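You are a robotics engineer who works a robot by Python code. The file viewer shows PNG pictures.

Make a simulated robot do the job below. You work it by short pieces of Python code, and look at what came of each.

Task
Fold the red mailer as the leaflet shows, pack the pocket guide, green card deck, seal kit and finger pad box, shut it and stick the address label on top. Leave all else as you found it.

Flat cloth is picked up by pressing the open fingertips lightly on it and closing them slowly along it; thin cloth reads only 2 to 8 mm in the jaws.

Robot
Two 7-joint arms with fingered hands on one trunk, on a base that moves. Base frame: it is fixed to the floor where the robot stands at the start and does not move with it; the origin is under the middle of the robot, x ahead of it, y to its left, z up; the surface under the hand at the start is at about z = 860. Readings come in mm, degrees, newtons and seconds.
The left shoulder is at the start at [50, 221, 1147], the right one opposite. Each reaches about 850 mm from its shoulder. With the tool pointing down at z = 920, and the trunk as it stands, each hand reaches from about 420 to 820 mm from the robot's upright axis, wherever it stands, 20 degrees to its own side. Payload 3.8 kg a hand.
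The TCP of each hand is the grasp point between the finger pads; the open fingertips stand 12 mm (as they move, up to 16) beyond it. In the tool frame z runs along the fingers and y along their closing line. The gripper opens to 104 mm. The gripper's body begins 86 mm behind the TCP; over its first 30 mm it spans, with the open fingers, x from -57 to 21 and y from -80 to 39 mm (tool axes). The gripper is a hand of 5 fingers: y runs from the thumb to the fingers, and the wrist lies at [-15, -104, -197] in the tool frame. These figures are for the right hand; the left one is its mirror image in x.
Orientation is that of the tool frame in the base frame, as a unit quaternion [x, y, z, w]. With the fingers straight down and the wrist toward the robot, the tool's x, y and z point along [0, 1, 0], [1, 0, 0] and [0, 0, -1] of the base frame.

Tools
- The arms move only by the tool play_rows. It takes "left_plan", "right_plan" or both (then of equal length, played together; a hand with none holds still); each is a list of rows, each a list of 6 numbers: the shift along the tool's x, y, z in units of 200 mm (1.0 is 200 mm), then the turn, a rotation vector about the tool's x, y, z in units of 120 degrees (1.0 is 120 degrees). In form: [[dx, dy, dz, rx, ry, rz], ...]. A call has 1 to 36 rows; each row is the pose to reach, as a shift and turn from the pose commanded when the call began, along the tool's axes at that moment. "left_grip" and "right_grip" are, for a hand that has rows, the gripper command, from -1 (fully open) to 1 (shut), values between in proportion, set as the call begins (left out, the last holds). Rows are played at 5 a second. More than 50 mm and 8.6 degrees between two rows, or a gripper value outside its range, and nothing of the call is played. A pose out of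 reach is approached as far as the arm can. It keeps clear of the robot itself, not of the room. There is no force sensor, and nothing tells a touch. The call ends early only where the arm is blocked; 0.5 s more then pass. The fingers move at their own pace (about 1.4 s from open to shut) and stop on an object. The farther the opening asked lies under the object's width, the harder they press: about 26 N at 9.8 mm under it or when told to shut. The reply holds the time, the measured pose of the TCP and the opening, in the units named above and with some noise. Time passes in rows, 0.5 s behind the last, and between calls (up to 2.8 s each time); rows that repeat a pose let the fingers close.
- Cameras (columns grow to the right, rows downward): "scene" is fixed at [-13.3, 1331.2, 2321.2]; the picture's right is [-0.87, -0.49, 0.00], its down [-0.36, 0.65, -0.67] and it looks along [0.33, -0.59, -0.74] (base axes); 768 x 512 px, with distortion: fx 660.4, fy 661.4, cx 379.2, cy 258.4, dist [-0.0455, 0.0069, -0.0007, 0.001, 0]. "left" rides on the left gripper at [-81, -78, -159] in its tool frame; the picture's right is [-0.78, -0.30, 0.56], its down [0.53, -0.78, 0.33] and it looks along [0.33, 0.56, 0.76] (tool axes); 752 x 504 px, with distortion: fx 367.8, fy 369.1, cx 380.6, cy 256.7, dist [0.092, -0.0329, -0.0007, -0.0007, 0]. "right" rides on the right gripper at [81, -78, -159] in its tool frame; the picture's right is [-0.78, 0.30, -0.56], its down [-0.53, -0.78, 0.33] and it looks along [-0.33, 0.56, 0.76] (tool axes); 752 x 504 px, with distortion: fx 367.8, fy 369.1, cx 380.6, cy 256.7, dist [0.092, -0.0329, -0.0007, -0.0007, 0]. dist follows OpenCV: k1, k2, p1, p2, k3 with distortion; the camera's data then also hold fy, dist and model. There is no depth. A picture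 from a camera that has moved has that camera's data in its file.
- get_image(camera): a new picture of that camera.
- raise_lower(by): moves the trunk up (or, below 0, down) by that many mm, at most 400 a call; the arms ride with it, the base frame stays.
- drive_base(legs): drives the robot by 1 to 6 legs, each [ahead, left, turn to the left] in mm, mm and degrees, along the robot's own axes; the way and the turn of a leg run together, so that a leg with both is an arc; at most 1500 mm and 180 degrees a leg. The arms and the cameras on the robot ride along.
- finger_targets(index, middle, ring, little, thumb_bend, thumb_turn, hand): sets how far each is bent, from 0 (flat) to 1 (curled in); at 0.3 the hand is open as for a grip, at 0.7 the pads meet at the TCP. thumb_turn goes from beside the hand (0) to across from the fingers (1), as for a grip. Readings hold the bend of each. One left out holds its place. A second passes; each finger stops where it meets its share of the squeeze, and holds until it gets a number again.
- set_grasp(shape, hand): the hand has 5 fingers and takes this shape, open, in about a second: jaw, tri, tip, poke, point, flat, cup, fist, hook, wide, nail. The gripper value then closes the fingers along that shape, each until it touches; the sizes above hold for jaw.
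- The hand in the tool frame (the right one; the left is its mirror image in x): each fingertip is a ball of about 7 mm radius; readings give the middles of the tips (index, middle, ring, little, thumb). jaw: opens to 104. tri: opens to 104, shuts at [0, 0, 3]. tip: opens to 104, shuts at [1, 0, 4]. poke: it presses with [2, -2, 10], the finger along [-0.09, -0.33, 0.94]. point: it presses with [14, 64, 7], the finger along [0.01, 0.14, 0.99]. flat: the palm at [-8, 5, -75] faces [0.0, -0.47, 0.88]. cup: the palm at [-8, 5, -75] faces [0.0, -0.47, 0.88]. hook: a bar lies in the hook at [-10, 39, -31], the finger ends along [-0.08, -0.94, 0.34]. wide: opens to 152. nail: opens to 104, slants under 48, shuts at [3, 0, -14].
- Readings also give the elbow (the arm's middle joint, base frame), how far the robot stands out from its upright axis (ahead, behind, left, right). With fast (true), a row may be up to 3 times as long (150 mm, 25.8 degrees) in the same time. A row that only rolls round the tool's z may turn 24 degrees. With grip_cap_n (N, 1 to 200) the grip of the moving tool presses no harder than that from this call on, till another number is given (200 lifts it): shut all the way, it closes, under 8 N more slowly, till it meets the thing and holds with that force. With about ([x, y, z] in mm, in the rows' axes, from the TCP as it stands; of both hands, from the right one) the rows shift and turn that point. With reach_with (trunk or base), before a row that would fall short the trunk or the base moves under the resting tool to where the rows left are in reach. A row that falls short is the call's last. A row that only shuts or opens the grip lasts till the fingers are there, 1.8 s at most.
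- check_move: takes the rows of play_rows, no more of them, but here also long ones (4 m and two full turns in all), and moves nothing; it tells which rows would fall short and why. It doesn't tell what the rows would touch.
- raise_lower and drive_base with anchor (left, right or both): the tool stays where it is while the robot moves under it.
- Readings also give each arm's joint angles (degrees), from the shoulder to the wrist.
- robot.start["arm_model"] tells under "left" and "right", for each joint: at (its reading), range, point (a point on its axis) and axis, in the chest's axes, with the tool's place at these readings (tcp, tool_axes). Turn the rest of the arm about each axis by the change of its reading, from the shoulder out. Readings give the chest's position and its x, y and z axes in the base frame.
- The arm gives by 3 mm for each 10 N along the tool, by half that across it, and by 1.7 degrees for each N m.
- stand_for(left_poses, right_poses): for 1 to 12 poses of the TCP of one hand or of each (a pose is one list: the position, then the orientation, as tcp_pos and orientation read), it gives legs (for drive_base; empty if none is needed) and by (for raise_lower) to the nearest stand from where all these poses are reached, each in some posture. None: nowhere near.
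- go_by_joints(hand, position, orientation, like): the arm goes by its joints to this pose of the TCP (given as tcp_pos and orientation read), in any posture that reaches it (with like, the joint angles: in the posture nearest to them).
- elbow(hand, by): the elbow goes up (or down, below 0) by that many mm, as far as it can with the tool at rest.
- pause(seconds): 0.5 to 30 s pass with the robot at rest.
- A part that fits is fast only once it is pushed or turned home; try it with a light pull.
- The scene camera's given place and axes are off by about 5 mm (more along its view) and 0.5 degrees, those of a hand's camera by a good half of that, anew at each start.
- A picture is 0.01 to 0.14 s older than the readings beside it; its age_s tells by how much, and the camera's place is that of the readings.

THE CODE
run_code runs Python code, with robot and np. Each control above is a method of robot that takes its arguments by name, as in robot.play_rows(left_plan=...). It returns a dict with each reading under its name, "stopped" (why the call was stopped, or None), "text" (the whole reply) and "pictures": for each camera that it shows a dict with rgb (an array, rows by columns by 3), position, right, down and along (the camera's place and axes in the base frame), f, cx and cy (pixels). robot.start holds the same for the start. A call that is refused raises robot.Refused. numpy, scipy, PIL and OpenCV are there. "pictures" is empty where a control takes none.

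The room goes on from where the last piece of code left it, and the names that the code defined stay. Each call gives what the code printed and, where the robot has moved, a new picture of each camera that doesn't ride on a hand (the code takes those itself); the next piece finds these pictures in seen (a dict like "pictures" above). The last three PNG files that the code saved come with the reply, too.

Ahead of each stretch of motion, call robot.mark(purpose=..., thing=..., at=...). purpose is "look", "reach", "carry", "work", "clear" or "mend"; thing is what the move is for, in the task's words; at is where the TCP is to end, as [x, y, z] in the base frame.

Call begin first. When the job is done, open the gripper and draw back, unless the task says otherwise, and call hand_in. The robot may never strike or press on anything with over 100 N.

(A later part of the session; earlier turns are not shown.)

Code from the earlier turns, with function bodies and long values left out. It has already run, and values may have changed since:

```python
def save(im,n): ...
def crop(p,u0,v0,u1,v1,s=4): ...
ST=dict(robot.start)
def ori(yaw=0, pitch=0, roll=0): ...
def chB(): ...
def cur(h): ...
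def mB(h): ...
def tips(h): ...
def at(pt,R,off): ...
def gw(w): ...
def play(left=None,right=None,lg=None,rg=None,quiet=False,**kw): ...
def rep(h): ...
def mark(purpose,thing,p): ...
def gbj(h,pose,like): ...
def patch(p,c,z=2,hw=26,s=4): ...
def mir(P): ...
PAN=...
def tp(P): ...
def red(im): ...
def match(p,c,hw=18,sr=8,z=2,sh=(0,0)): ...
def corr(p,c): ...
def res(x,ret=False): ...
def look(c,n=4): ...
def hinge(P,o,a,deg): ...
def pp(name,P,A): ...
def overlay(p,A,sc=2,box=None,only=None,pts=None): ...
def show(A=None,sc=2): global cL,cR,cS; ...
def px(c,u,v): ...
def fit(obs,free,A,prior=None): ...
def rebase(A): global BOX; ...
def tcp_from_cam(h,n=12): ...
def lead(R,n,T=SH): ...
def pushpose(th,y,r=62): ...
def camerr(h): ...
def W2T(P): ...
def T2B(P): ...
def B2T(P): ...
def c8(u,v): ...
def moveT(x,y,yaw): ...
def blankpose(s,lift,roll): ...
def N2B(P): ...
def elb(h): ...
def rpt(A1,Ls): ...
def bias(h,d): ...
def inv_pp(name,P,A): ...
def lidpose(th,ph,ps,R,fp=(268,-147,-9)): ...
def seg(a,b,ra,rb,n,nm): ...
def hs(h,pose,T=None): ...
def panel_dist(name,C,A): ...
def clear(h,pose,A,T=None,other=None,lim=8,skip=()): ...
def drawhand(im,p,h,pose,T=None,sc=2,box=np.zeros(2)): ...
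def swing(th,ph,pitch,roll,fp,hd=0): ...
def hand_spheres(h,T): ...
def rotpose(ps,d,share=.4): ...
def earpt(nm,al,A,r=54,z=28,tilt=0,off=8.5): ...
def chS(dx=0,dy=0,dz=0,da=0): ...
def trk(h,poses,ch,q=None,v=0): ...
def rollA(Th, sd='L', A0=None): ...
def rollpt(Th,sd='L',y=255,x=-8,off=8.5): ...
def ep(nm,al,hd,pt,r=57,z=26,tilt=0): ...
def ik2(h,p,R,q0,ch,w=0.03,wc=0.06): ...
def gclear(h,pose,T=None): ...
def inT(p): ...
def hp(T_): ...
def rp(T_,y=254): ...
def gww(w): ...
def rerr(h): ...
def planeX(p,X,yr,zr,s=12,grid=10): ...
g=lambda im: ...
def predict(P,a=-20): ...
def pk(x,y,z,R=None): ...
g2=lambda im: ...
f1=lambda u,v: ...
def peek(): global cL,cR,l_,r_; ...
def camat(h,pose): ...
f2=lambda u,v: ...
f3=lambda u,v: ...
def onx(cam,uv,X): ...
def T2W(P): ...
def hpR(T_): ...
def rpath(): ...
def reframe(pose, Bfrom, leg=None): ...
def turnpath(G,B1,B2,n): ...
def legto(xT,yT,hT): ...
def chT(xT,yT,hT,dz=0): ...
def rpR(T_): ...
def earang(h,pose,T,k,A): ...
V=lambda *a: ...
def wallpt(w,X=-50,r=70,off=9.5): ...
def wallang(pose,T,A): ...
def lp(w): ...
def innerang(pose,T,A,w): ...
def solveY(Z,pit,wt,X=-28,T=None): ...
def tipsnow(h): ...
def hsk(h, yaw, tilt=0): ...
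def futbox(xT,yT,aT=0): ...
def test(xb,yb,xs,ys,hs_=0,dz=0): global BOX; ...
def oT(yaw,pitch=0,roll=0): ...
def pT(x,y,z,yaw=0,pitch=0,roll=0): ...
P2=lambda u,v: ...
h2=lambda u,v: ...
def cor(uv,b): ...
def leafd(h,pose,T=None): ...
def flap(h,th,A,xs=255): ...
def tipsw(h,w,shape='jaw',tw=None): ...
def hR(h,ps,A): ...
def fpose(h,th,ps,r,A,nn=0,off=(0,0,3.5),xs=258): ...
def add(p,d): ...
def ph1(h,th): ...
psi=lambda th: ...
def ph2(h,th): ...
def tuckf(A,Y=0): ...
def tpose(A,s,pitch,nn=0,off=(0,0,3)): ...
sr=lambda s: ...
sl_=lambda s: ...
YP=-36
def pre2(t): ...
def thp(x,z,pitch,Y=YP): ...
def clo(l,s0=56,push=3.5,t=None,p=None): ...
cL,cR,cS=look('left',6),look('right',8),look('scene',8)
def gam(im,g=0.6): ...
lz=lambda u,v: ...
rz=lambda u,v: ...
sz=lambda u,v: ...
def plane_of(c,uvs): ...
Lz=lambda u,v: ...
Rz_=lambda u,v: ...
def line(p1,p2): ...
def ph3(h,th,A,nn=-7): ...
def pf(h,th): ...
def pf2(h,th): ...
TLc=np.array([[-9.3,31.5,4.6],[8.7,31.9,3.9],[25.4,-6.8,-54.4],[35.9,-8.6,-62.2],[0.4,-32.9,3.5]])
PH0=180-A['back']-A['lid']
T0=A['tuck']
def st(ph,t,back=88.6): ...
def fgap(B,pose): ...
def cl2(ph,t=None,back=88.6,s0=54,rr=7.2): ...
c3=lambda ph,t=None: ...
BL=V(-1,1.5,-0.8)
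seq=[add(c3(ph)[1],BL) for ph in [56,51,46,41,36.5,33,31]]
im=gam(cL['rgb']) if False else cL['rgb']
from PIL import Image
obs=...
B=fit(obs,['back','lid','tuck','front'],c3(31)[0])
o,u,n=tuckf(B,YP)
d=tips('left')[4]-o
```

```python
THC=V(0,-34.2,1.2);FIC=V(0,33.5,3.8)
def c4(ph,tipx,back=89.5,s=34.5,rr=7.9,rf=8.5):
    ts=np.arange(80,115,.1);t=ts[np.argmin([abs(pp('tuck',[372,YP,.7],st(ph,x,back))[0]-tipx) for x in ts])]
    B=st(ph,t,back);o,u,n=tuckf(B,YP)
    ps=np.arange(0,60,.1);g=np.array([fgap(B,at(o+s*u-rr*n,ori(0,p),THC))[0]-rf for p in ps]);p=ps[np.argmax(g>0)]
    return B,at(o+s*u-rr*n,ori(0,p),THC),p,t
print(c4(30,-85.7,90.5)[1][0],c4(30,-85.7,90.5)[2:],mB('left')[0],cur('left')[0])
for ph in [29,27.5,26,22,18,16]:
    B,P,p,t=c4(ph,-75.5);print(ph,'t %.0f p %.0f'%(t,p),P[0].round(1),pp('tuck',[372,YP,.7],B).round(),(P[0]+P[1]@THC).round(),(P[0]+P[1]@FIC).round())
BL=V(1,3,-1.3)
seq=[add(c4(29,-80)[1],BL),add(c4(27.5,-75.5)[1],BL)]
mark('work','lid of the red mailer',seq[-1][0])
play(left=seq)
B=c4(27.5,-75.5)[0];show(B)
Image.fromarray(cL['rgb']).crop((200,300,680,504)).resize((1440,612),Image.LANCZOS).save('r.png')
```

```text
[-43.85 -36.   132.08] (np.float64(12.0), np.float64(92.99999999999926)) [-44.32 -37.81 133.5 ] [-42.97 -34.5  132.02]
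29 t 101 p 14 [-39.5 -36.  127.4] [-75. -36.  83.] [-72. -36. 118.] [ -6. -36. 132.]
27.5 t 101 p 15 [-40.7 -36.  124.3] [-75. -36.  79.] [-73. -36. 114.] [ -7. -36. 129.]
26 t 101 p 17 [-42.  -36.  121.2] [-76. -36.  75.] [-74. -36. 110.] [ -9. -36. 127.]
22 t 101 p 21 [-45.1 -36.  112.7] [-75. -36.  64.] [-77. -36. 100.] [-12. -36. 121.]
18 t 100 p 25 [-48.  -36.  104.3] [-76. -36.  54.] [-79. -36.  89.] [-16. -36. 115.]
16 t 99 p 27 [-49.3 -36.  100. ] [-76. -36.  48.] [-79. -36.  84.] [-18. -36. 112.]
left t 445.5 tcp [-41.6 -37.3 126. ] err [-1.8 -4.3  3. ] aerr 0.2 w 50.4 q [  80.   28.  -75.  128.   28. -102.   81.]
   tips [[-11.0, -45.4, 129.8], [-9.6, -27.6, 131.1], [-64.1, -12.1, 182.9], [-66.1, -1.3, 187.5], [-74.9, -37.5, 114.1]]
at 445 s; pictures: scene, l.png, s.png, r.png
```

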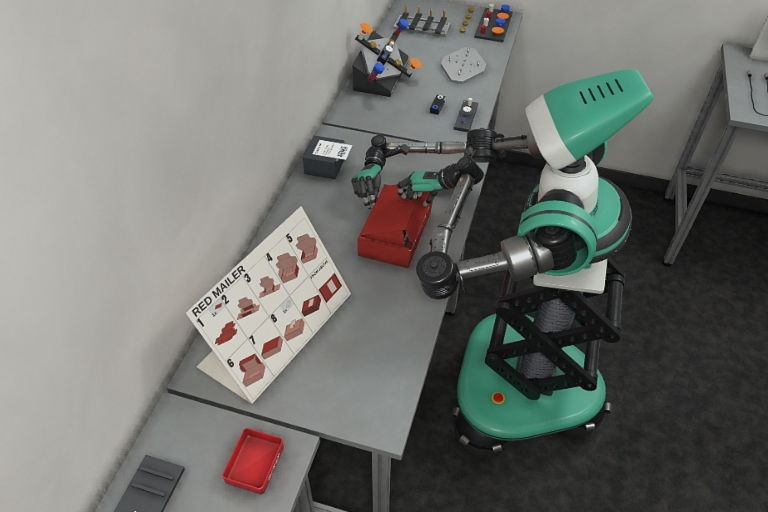

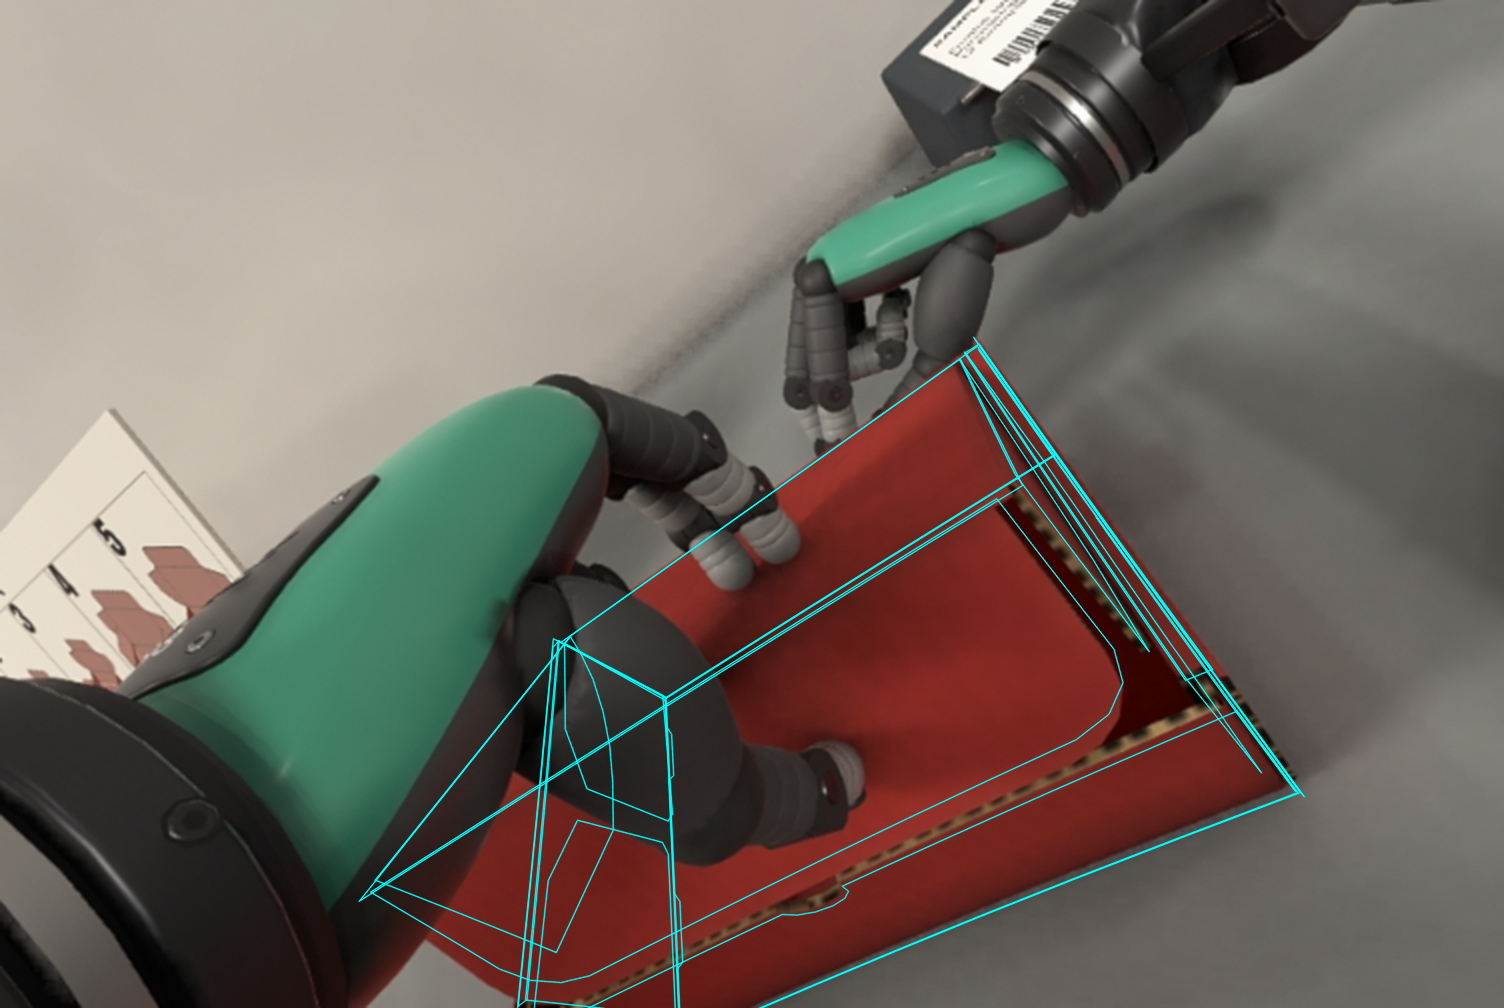

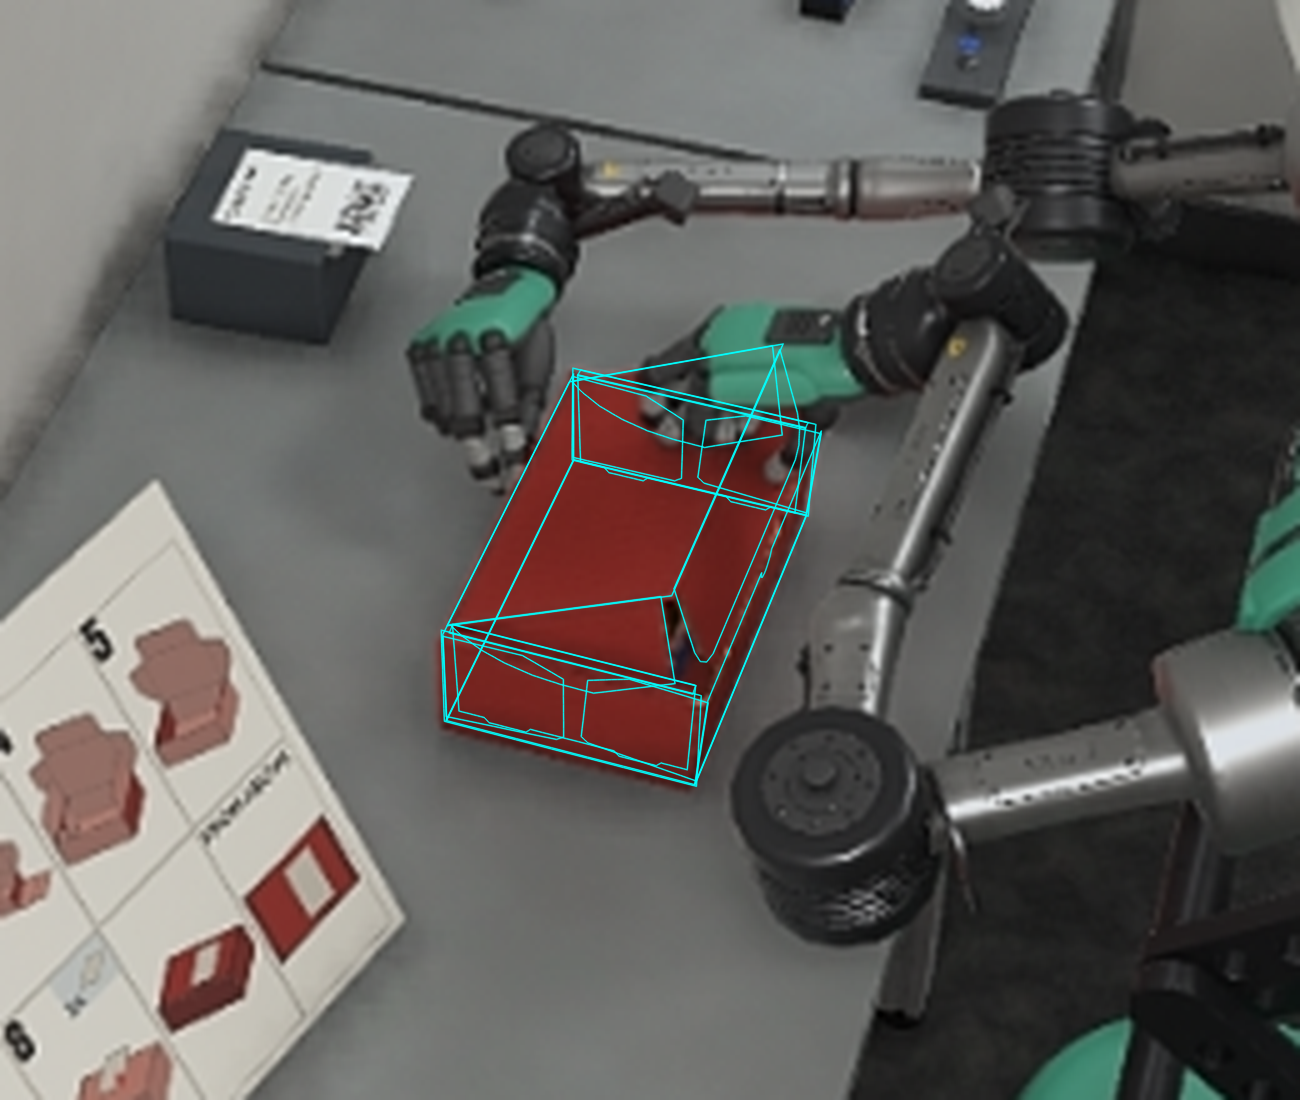

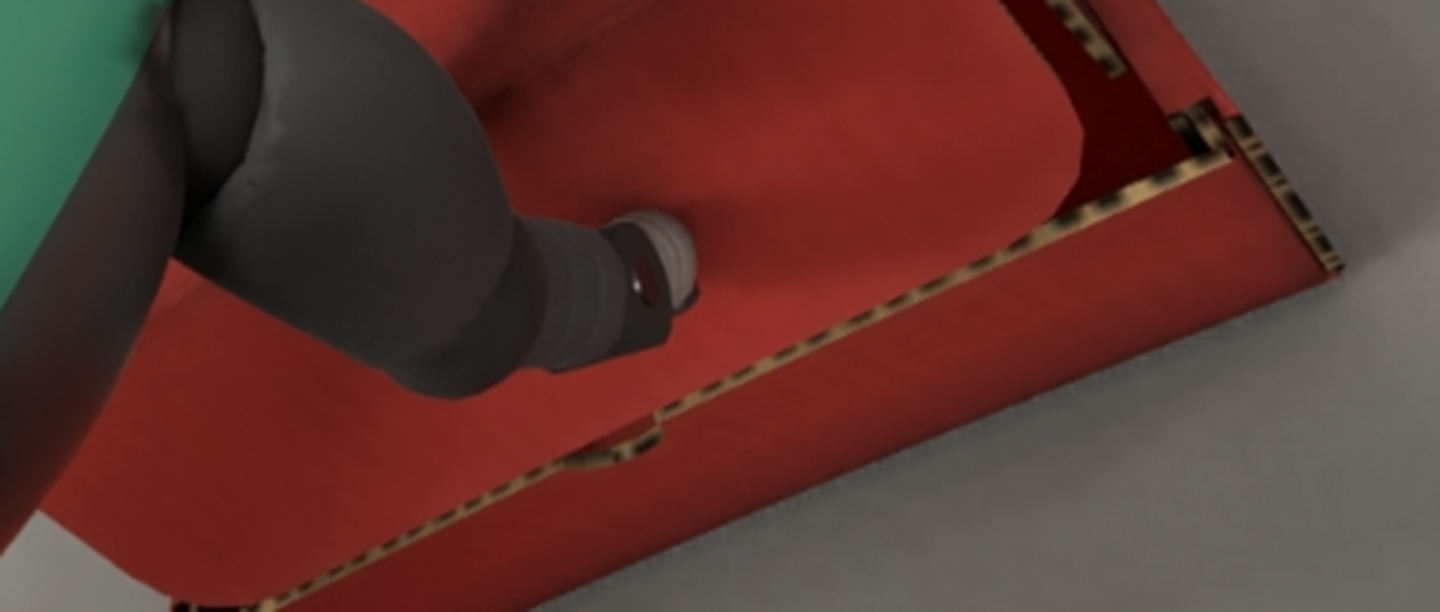

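```python
def z2(x,y): return (400+x*2/3,600+y*2/3)
obs=[('l','tuck',(303,-105),(992,497)),('l','tuck',[(372,85),(372,-85)],z2(950,277)),('l','tuck',[(372,85),(372,-85)],z2(620,437)),('l','tuck',[(372,85),(372,-85)],z2(350,562)),
('l','dustR',(273,-176.5),z2(1120,75)),('l','lid',[(151.5,110.5),(151.5,-110.5)],(900,401)),
('r','lid',[(151.5,110.5),(303,110.5)],(520,268)),
('l','front',[(-152,110),(-152,-110)],z2(1130,198)),('l','front',[(-152,110),(-152,-110)],z2(700,397)),('l','front',[(-152,110),(-152,-110)],z2(300,587)),
('l','base',[(-79,110,0),(-79,-110,0)],z2(1200,331)),('l','base',[(-79,110,0),(-79,-110,0)],z2(600,578))]
obs=[o for o in obs if o[0]=='l']
B=fit(obs,['back','lid','tuck','front','dx','yaw'],c4(27.5,-82)[0])
print('open',180-B['back']-B['lid'],'tip',pp('tuck',[[372,-85,.7],[372,85,.7]],B),'wall',pp('front',[[-152,-85,.7],[-152,85,.7]],B))
o,u,n=tuckf(B,YP);d=tips('left')[4]-o;print('thumb s,n',d@u,d@n,'gap',fgap(B,mB('left')),np.round(ST['left_fingertips'],1))
rep('right')
save(overlay(cL,B,2),'l');save(overlay(cR,B,2),'r')
```

```text
{'back': 92.4, 'lid': 59.8, 'tuck': 94.6, 'front': 85.2, 'dx': 3.8, 'yaw': -0.1} res [ 0.9 -0.8 -0.8  1.1 -0.2  0.4  0.   0.  -0.5  0.6 -0.  -0.4  0.5]
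open 27.819838891976744 tip [[-83.07 -84.91  82.45]
 [-82.9   85.09  82.45]] wall [[-80.05 -84.91  75.44]
 [-79.88  85.09  75.44]]
thumb s,n 36.70468211116971 -5.099060014768666 gap (np.float64(9.069328943799722), np.float64(48.94312769220692)) [[ -8.1  30.5   4.2]
 [  9.7  32.2   3.4]
 [ 25.4  -7.  -60.7]
 [ 36.3  -7.7 -65.6]
 [ -0.2 -35.3   2.8]]
right t 445.5 tcp [ 96.2 -47.6  46.4] err [ 3.7 -1.6  1.4] aerr 0.2 w 0.0 q [ 66.  13. -39.  33. -57.  84. 110.]
   tips [[88.0, -43.6, 48.9], [105.2, -45.4, 41.3], [139.2, -96.4, 75.4], [150.5, -99.8, 71.5], [95.0, -47.4, 45.0]]
at 445 s; pictures: l.png, r.png
```

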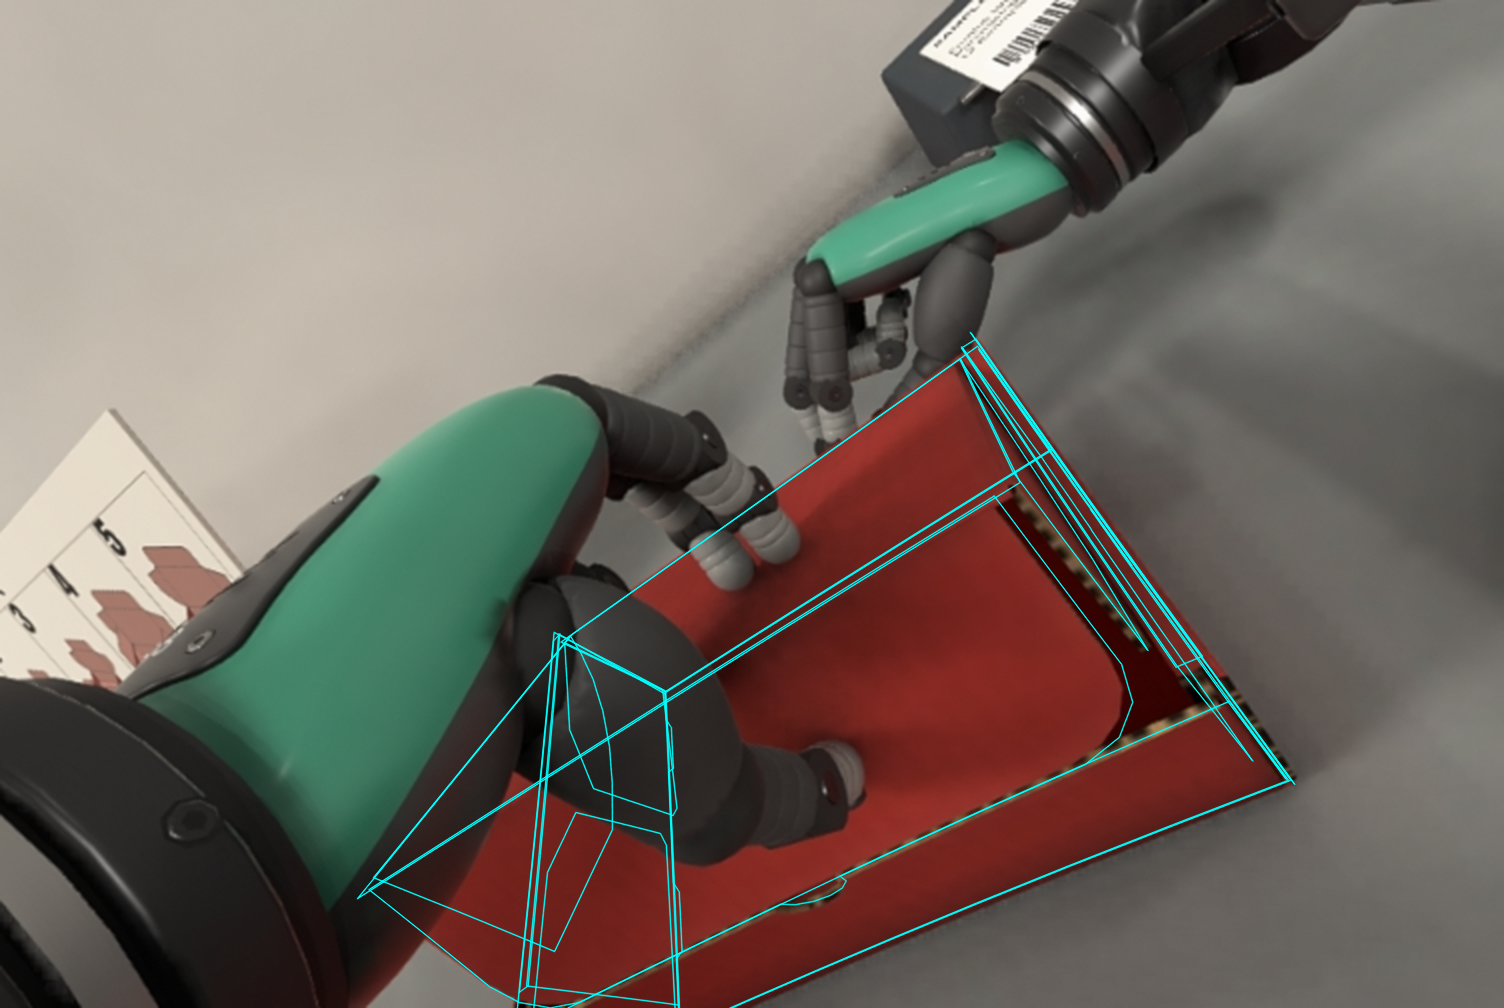

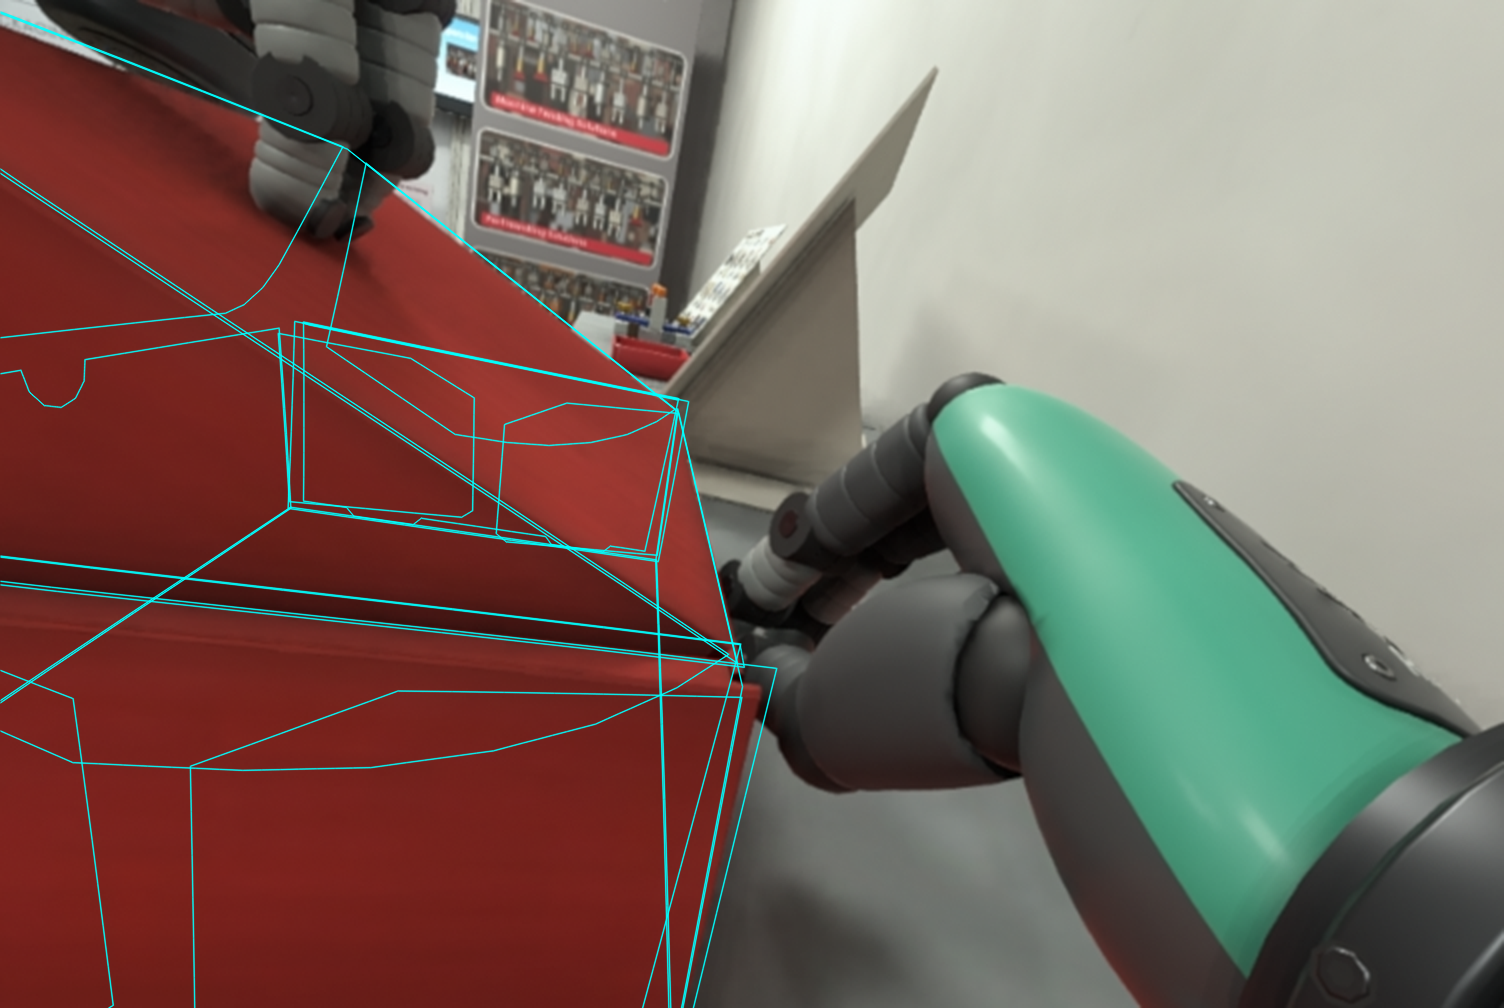

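```python
c=cur('left');P=add(c,V(5.5,0,-1.5))
mark('work','tuck flap of the red mailer',P[0])
play(left=[P])
show(B)
Image.fromarray(cL['rgb']).crop((200,300,680,504)).resize((1440,612),Image.LANCZOS).save('s.png')
print(np.round(ST['left_fingertips'],1));rep('right')
```

```text
left t 446.2 tcp [-36.2 -36.5 123.8] err [-2.  -3.5  2.3] aerr 0.3 w 50.4 q [  81.   28.  -76.  127.   28. -101.   81.]
   tips [[-5.7, -44.6, 127.6], [-4.3, -26.8, 128.9], [-58.3, -11.5, 182.5], [-60.4, -0.5, 187.5], [-68.7, -37.8, 112.3]]
[[ -8.1  30.5   4.2]
 [  9.7  32.2   3.4]
 [ 25.3  -6.2 -62.3]
 [ 36.3  -6.9 -67.6]
 [ -1.3 -34.3   2.7]]
right t 446.2 tcp [ 96.4 -47.4  46.5] err [ 3.9 -1.4  1.5] aerr 0.2 w 0.0 q [ 66.  13. -39.  34. -57.  84. 110.]
   tips [[88.1, -43.4, 49.0], [105.3, -45.2, 41.4], [139.4, -96.2, 75.5], [150.7, -99.5, 71.6], [95.2, -47.2, 45.1]]
at 446 s; pictures: scene, l.png, r.png, s.png
```

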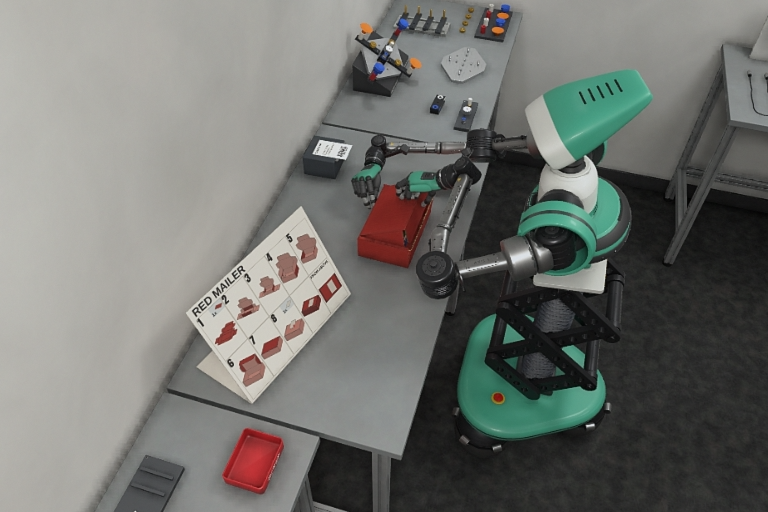

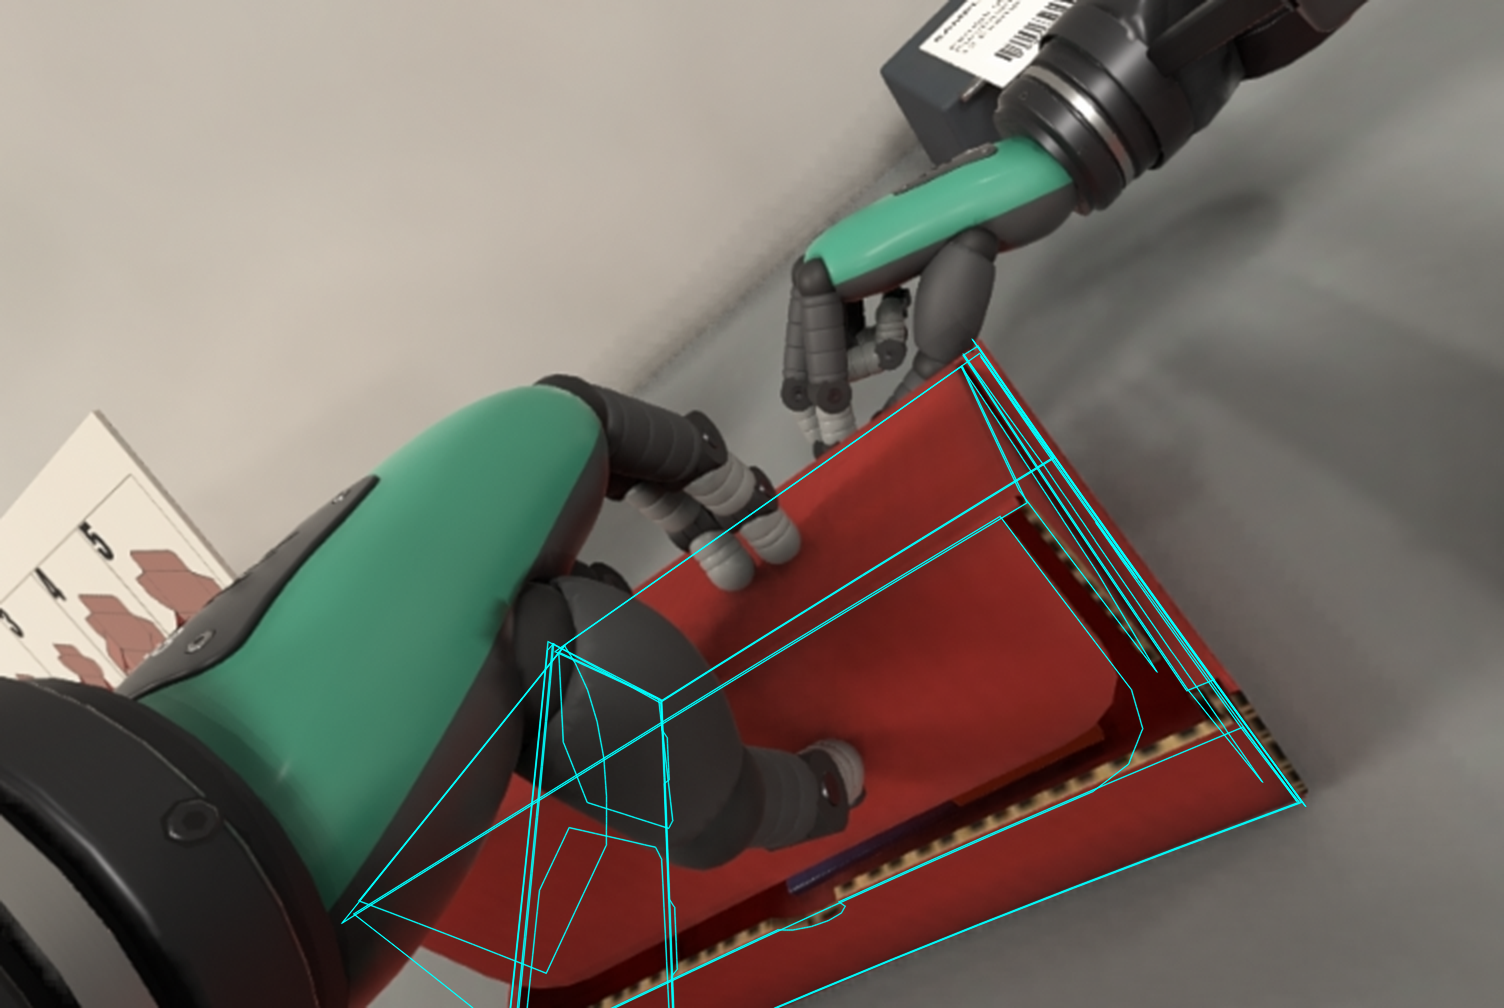

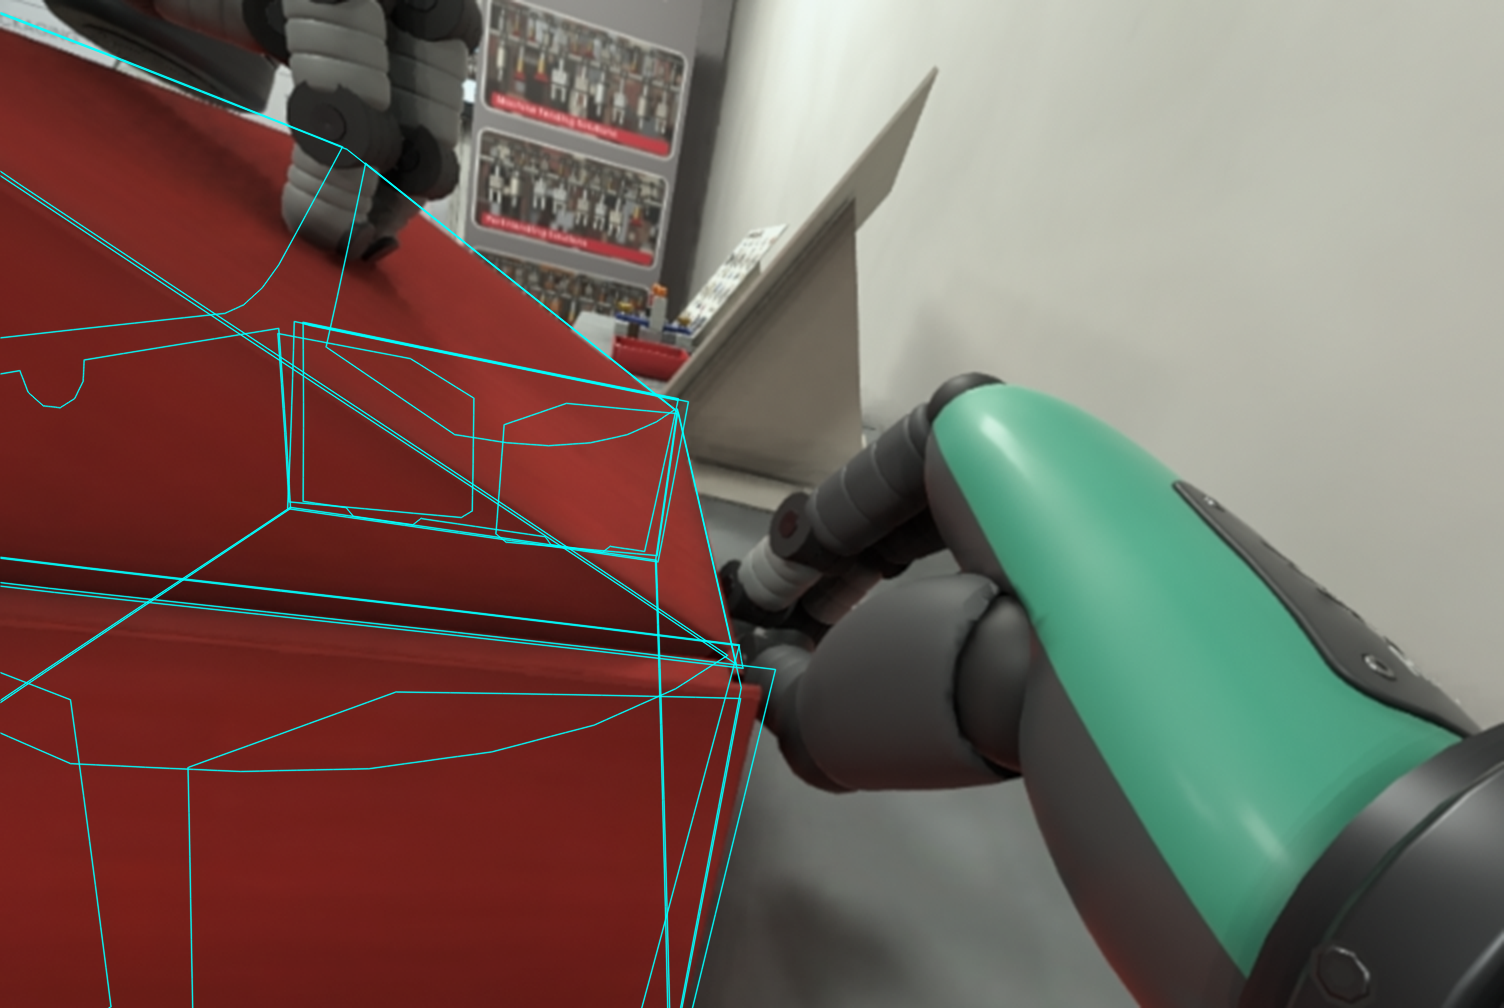

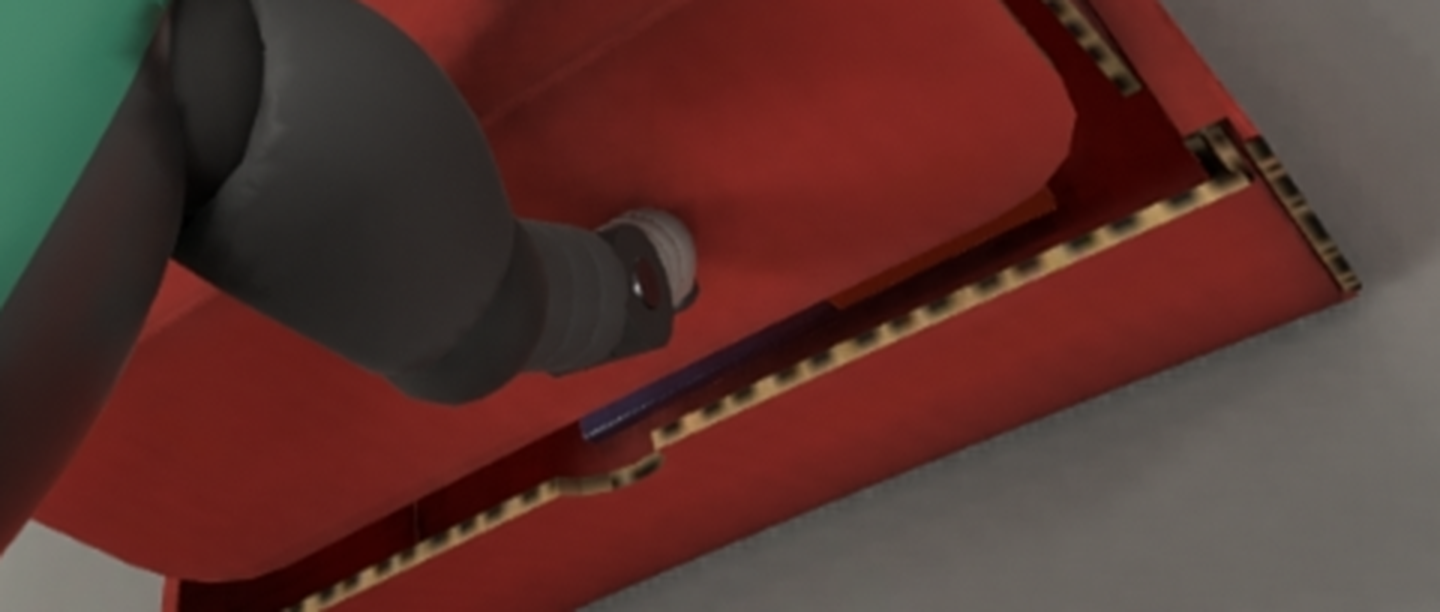

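```python
THC=V(0,-34.3,2.7);FIC=V(0,31.4,3.8)
TLc=np.array(ST['left_fingertips'])
def z2(x,y): return (400+x*2/3,600+y*2/3)
obs=[('l','tuck',(303,-105),(1000,514)),('l','tuck',[(372,85),(372,-85)],z2(950,240)),('l','tuck',[(372,85),(372,-85)],z2(620,403)),('l','tuck',[(372,85),(372,-85)],z2(350,532)),
('l','dustR',(273,-176.5),z2(1133,93)),('l','lid',[(151.5,110.5),(151.5,-110.5)],(900,399)),
('l','front',[(-152,110),(-152,-110)],z2(1130,227)),('l','front',[(-152,110),(-152,-110)],z2(700,418)),('l','front',[(-152,110),(-152,-110)],z2(330,597)),
('l','base',[(-79,110,0),(-79,-110,0)],z2(1200,352)),('l','base',[(-79,110,0),(-79,-110,0)],z2(620,591))]
B=fit(obs,['back','lid','tuck','front','dx','yaw'],B)
ph=180-B['back']-B['lid'];print('open',ph,'tip',pp('tuck',[[372,-85,.7],[372,85,.7]],B),'wall',pp('front',[[-152,-85,.7],[-152,85,.7]],B))
o,u,n=tuckf(B,YP);d=tips('left')[4]-o;s_t,n_t=d@u,-d@n;g_f,a_f=fgap(B,mB('left'));print('thumb s,n',s_t,n_t,'gap',g_f,a_f)
BC=dict(B)
def st(ph,t,back=None): return dict(BC,lid=180-ph-BC['back'],tuck=t)
def fpz(ph,a,p,g):
    B=st(ph,90);o=pp('lid',[303,YP,0.7],B);u=pp('lid',[302,YP,0.7],B)-o;n=o-pp('lid',[303,YP,1.7],B)
    return at(o+a*u+g*n,ori(0,p),FIC)
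seq=[c4(f,x,s=s_t,rr=n_t,rf=g_f) for f,x in [(ph,pp('tuck',[372,YP,.7],B)[0]),(24.5,-71),(21.5,-72.5),(18.5,-74)]]
for q in seq:print(q[1][0].round(1),round(q[2],1),round(q[3]),np.round(fgap(q[0],q[1])),(q[1][0]+q[1][1]@THC).round())
print(mB('left')[0],cur('left')[0])
S2=[fpz(f,a,p,g_f) for f,a,p in [(15,50,17),(11,48.5,11),(7,47,6),(3.5,46,4),(1,45,3),(0,45,3)]]
for P,f in zip(S2,[15,11,7,3.5,1,0]):print(P[0].round(1),(P[0]+P[1]@THC).round(),(P[0]+P[1]@FIC).round(),clear('left',P,st(f,91+f*.6),TLc,lim=6))
Q,E=trk('left',[q[1] for q in seq]+S2,chB(),v=1)
```

```text
{'back': 91.6, 'lid': 61.6, 'tuck': 104.1, 'front': 85.1, 'dx': 5.8, 'yaw': 0.3} res [ 1.1 -0.4 -0.3  0.9 -0.6 -1.2  0.1 -1.2  0.2 -0.3  0.1 -0.5  0.5]
open 26.758839295882744 tip [[-68.77 -85.39  76.07]
 [-69.65  84.61  76.07]] wall [[-77.62 -85.44  75.43]
 [-78.51  84.56  75.43]]
thumb s,n 33.55046716491869 7.634179653205435 gap 8.512662172416283 50.51992874667114
[-36.2 -36.4 123.8] 15.0 104 [ 9. 51.] [-69. -36. 112.]
[-39.1 -36.4 119.6] 17.3 102 [ 9. 49.] [-71. -36. 107.]
[-42.1 -36.4 113.6] 20.3 101 [ 9. 48.] [-73. -36.  99.]
[-45.  -36.4 107.5] 23.2 99 [ 9. 47.] [-75. -36.  91.]
[-36.24 -36.5  123.8 ] [-34.24 -33.   121.49]
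[-45.6 -36.1 104.1] [-78. -36.  92.] [-14. -36. 110.] {'indexT>lid-': -2, 'middleT>lid-': 0, 'thumbM>lid+': 6, 'thumbM>tuck-': 3, 'thumbT>tuck-': 1}
[-49.6 -36.1 100.9] [-83. -36.  92.] [-18. -36. 103.] {'indexT>lid-': -1, 'middleT>lid-': 0, 'thumbM>lid-': 6, 'thumbM>tuck-': 5, 'thumbT>tuck-': 5}
[-52.9 -36.1  96.9] [-87. -36.  91.] [-21. -36.  96.] {'indexT>lid-': -1, 'middleT>lid-': 0}
[-55.  -36.2  91.7] [-89. -36.  87.] [-23. -36.  90.] {'indexT>lid-': -1, 'middleT>lid-': 0}
[-56.5 -36.2  87.7] [-91. -36.  83.] [-25. -36.  86.] {'thumbT>front-': 5, 'indexT>lid-': -1, 'middleT>lid-': 0}
[-56.6 -36.2  85.8] [-91. -36.  81.] [-25. -36.  84.] {'thumbT>front-': 5, 'indexT>lid-': -1, 'middleT>lid-': 0}
0 [-36. -36. 124.] e0.0 [  81.   29.  -76.  127.   28. -101.   81.] el [-197.  300.  215.]
1 [-39. -36. 120.] e0.0 [  80.   29.  -78.  129.   25. -101.   83.] el [-199.  302.  212.]
2 [-42. -36. 114.] e0.0 [  80.   30.  -80.  131.   20. -101.   85.] el [-201.  303.  209.]
3 [-45. -36. 107.] e0.0 [  79.   30.  -83.  132.   15. -101.   86.] el [-203.  305.  205.]
4 [-46. -36. 104.] e0.0 [  79.   30.  -79.  130.   23. -101.   84.] el [-202.  303.  206.]
5 [-50. -36. 101.] e0.0 [  79.   29.  -76.  128.   30. -101.   82.] el [-201.  301.  205.]
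6 [-53. -36.  97.] e0.0 [  78.   28.  -74.  125.   35. -102.   81.] el [-200.  298.  204.]
7 [-55. -36.  92.] e0.0 [  78.   28.  -74.  125.   37. -101.   80.] el [-200.  297.  202.]
8 [-56. -36.  88.] e0.0 [  78.   28.  -74.  124.   37. -101.   80.] el [-201.  297.  200.]
9 [-57. -36.  86.] e0.0 [  77.   28.  -74.  124.   37. -101.   80.] el [-201.  297.  200.]
at 446 s; pictures: none, as the robot has not moved
```

```python
BL=V(2,2.5,-2.3)
S2=[fpz(f,a,p,g_f) for f,a,p in [(15,49.5,17),(11,48,10.5),(7.5,47,5),(4.5,46,1.5),(2.2,45.5,0),(1,45.5,0)]]
P=[add(q[1],BL) for q in seq[1:]]+[add(q,BL) for q in S2]
mark('work','lid of the red mailer',P[-1][0])
play(left=P)
show(st(1,90))
print(np.round(ST['left_fingertips'],1));rep('right')
```

```text
left t 448.3 tcp [-50.4 -35.1  88.1] err [ 3.4 -1.5  1.1] aerr 0.2 w 49.8 q [  77.   28.  -72.  122.   40. -101.   78.]
   tips [[-18.7, -44.5, 83.8], [-18.2, -25.5, 84.8], [-58.0, -9.9, 144.2], [-59.0, 1.1, 149.9], [-83.3, -34.8, 84.9]]
[[ -9.3  31.7   4.4]
 [  9.7  32.2   3.4]
 [ 25.2  -7.4 -56.1]
 [ 36.2  -8.4 -61.8]
 [  0.3 -32.9   3.1]]
right t 448.3 tcp [ 96.5 -47.3  45.9] err [ 4.  -1.3  0.9] aerr 0.3 w 0.0 q [ 66.  13. -39.  34. -57.  84. 110.]
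   tips [[88.2, -43.3, 48.4], [105.4, -45.1, 40.8], [139.6, -96.1, 74.8], [150.9, -99.5, 70.9], [95.3, -47.2, 44.5]]
at 448 s; pictures: scene, l.png, r.png, s.png
```

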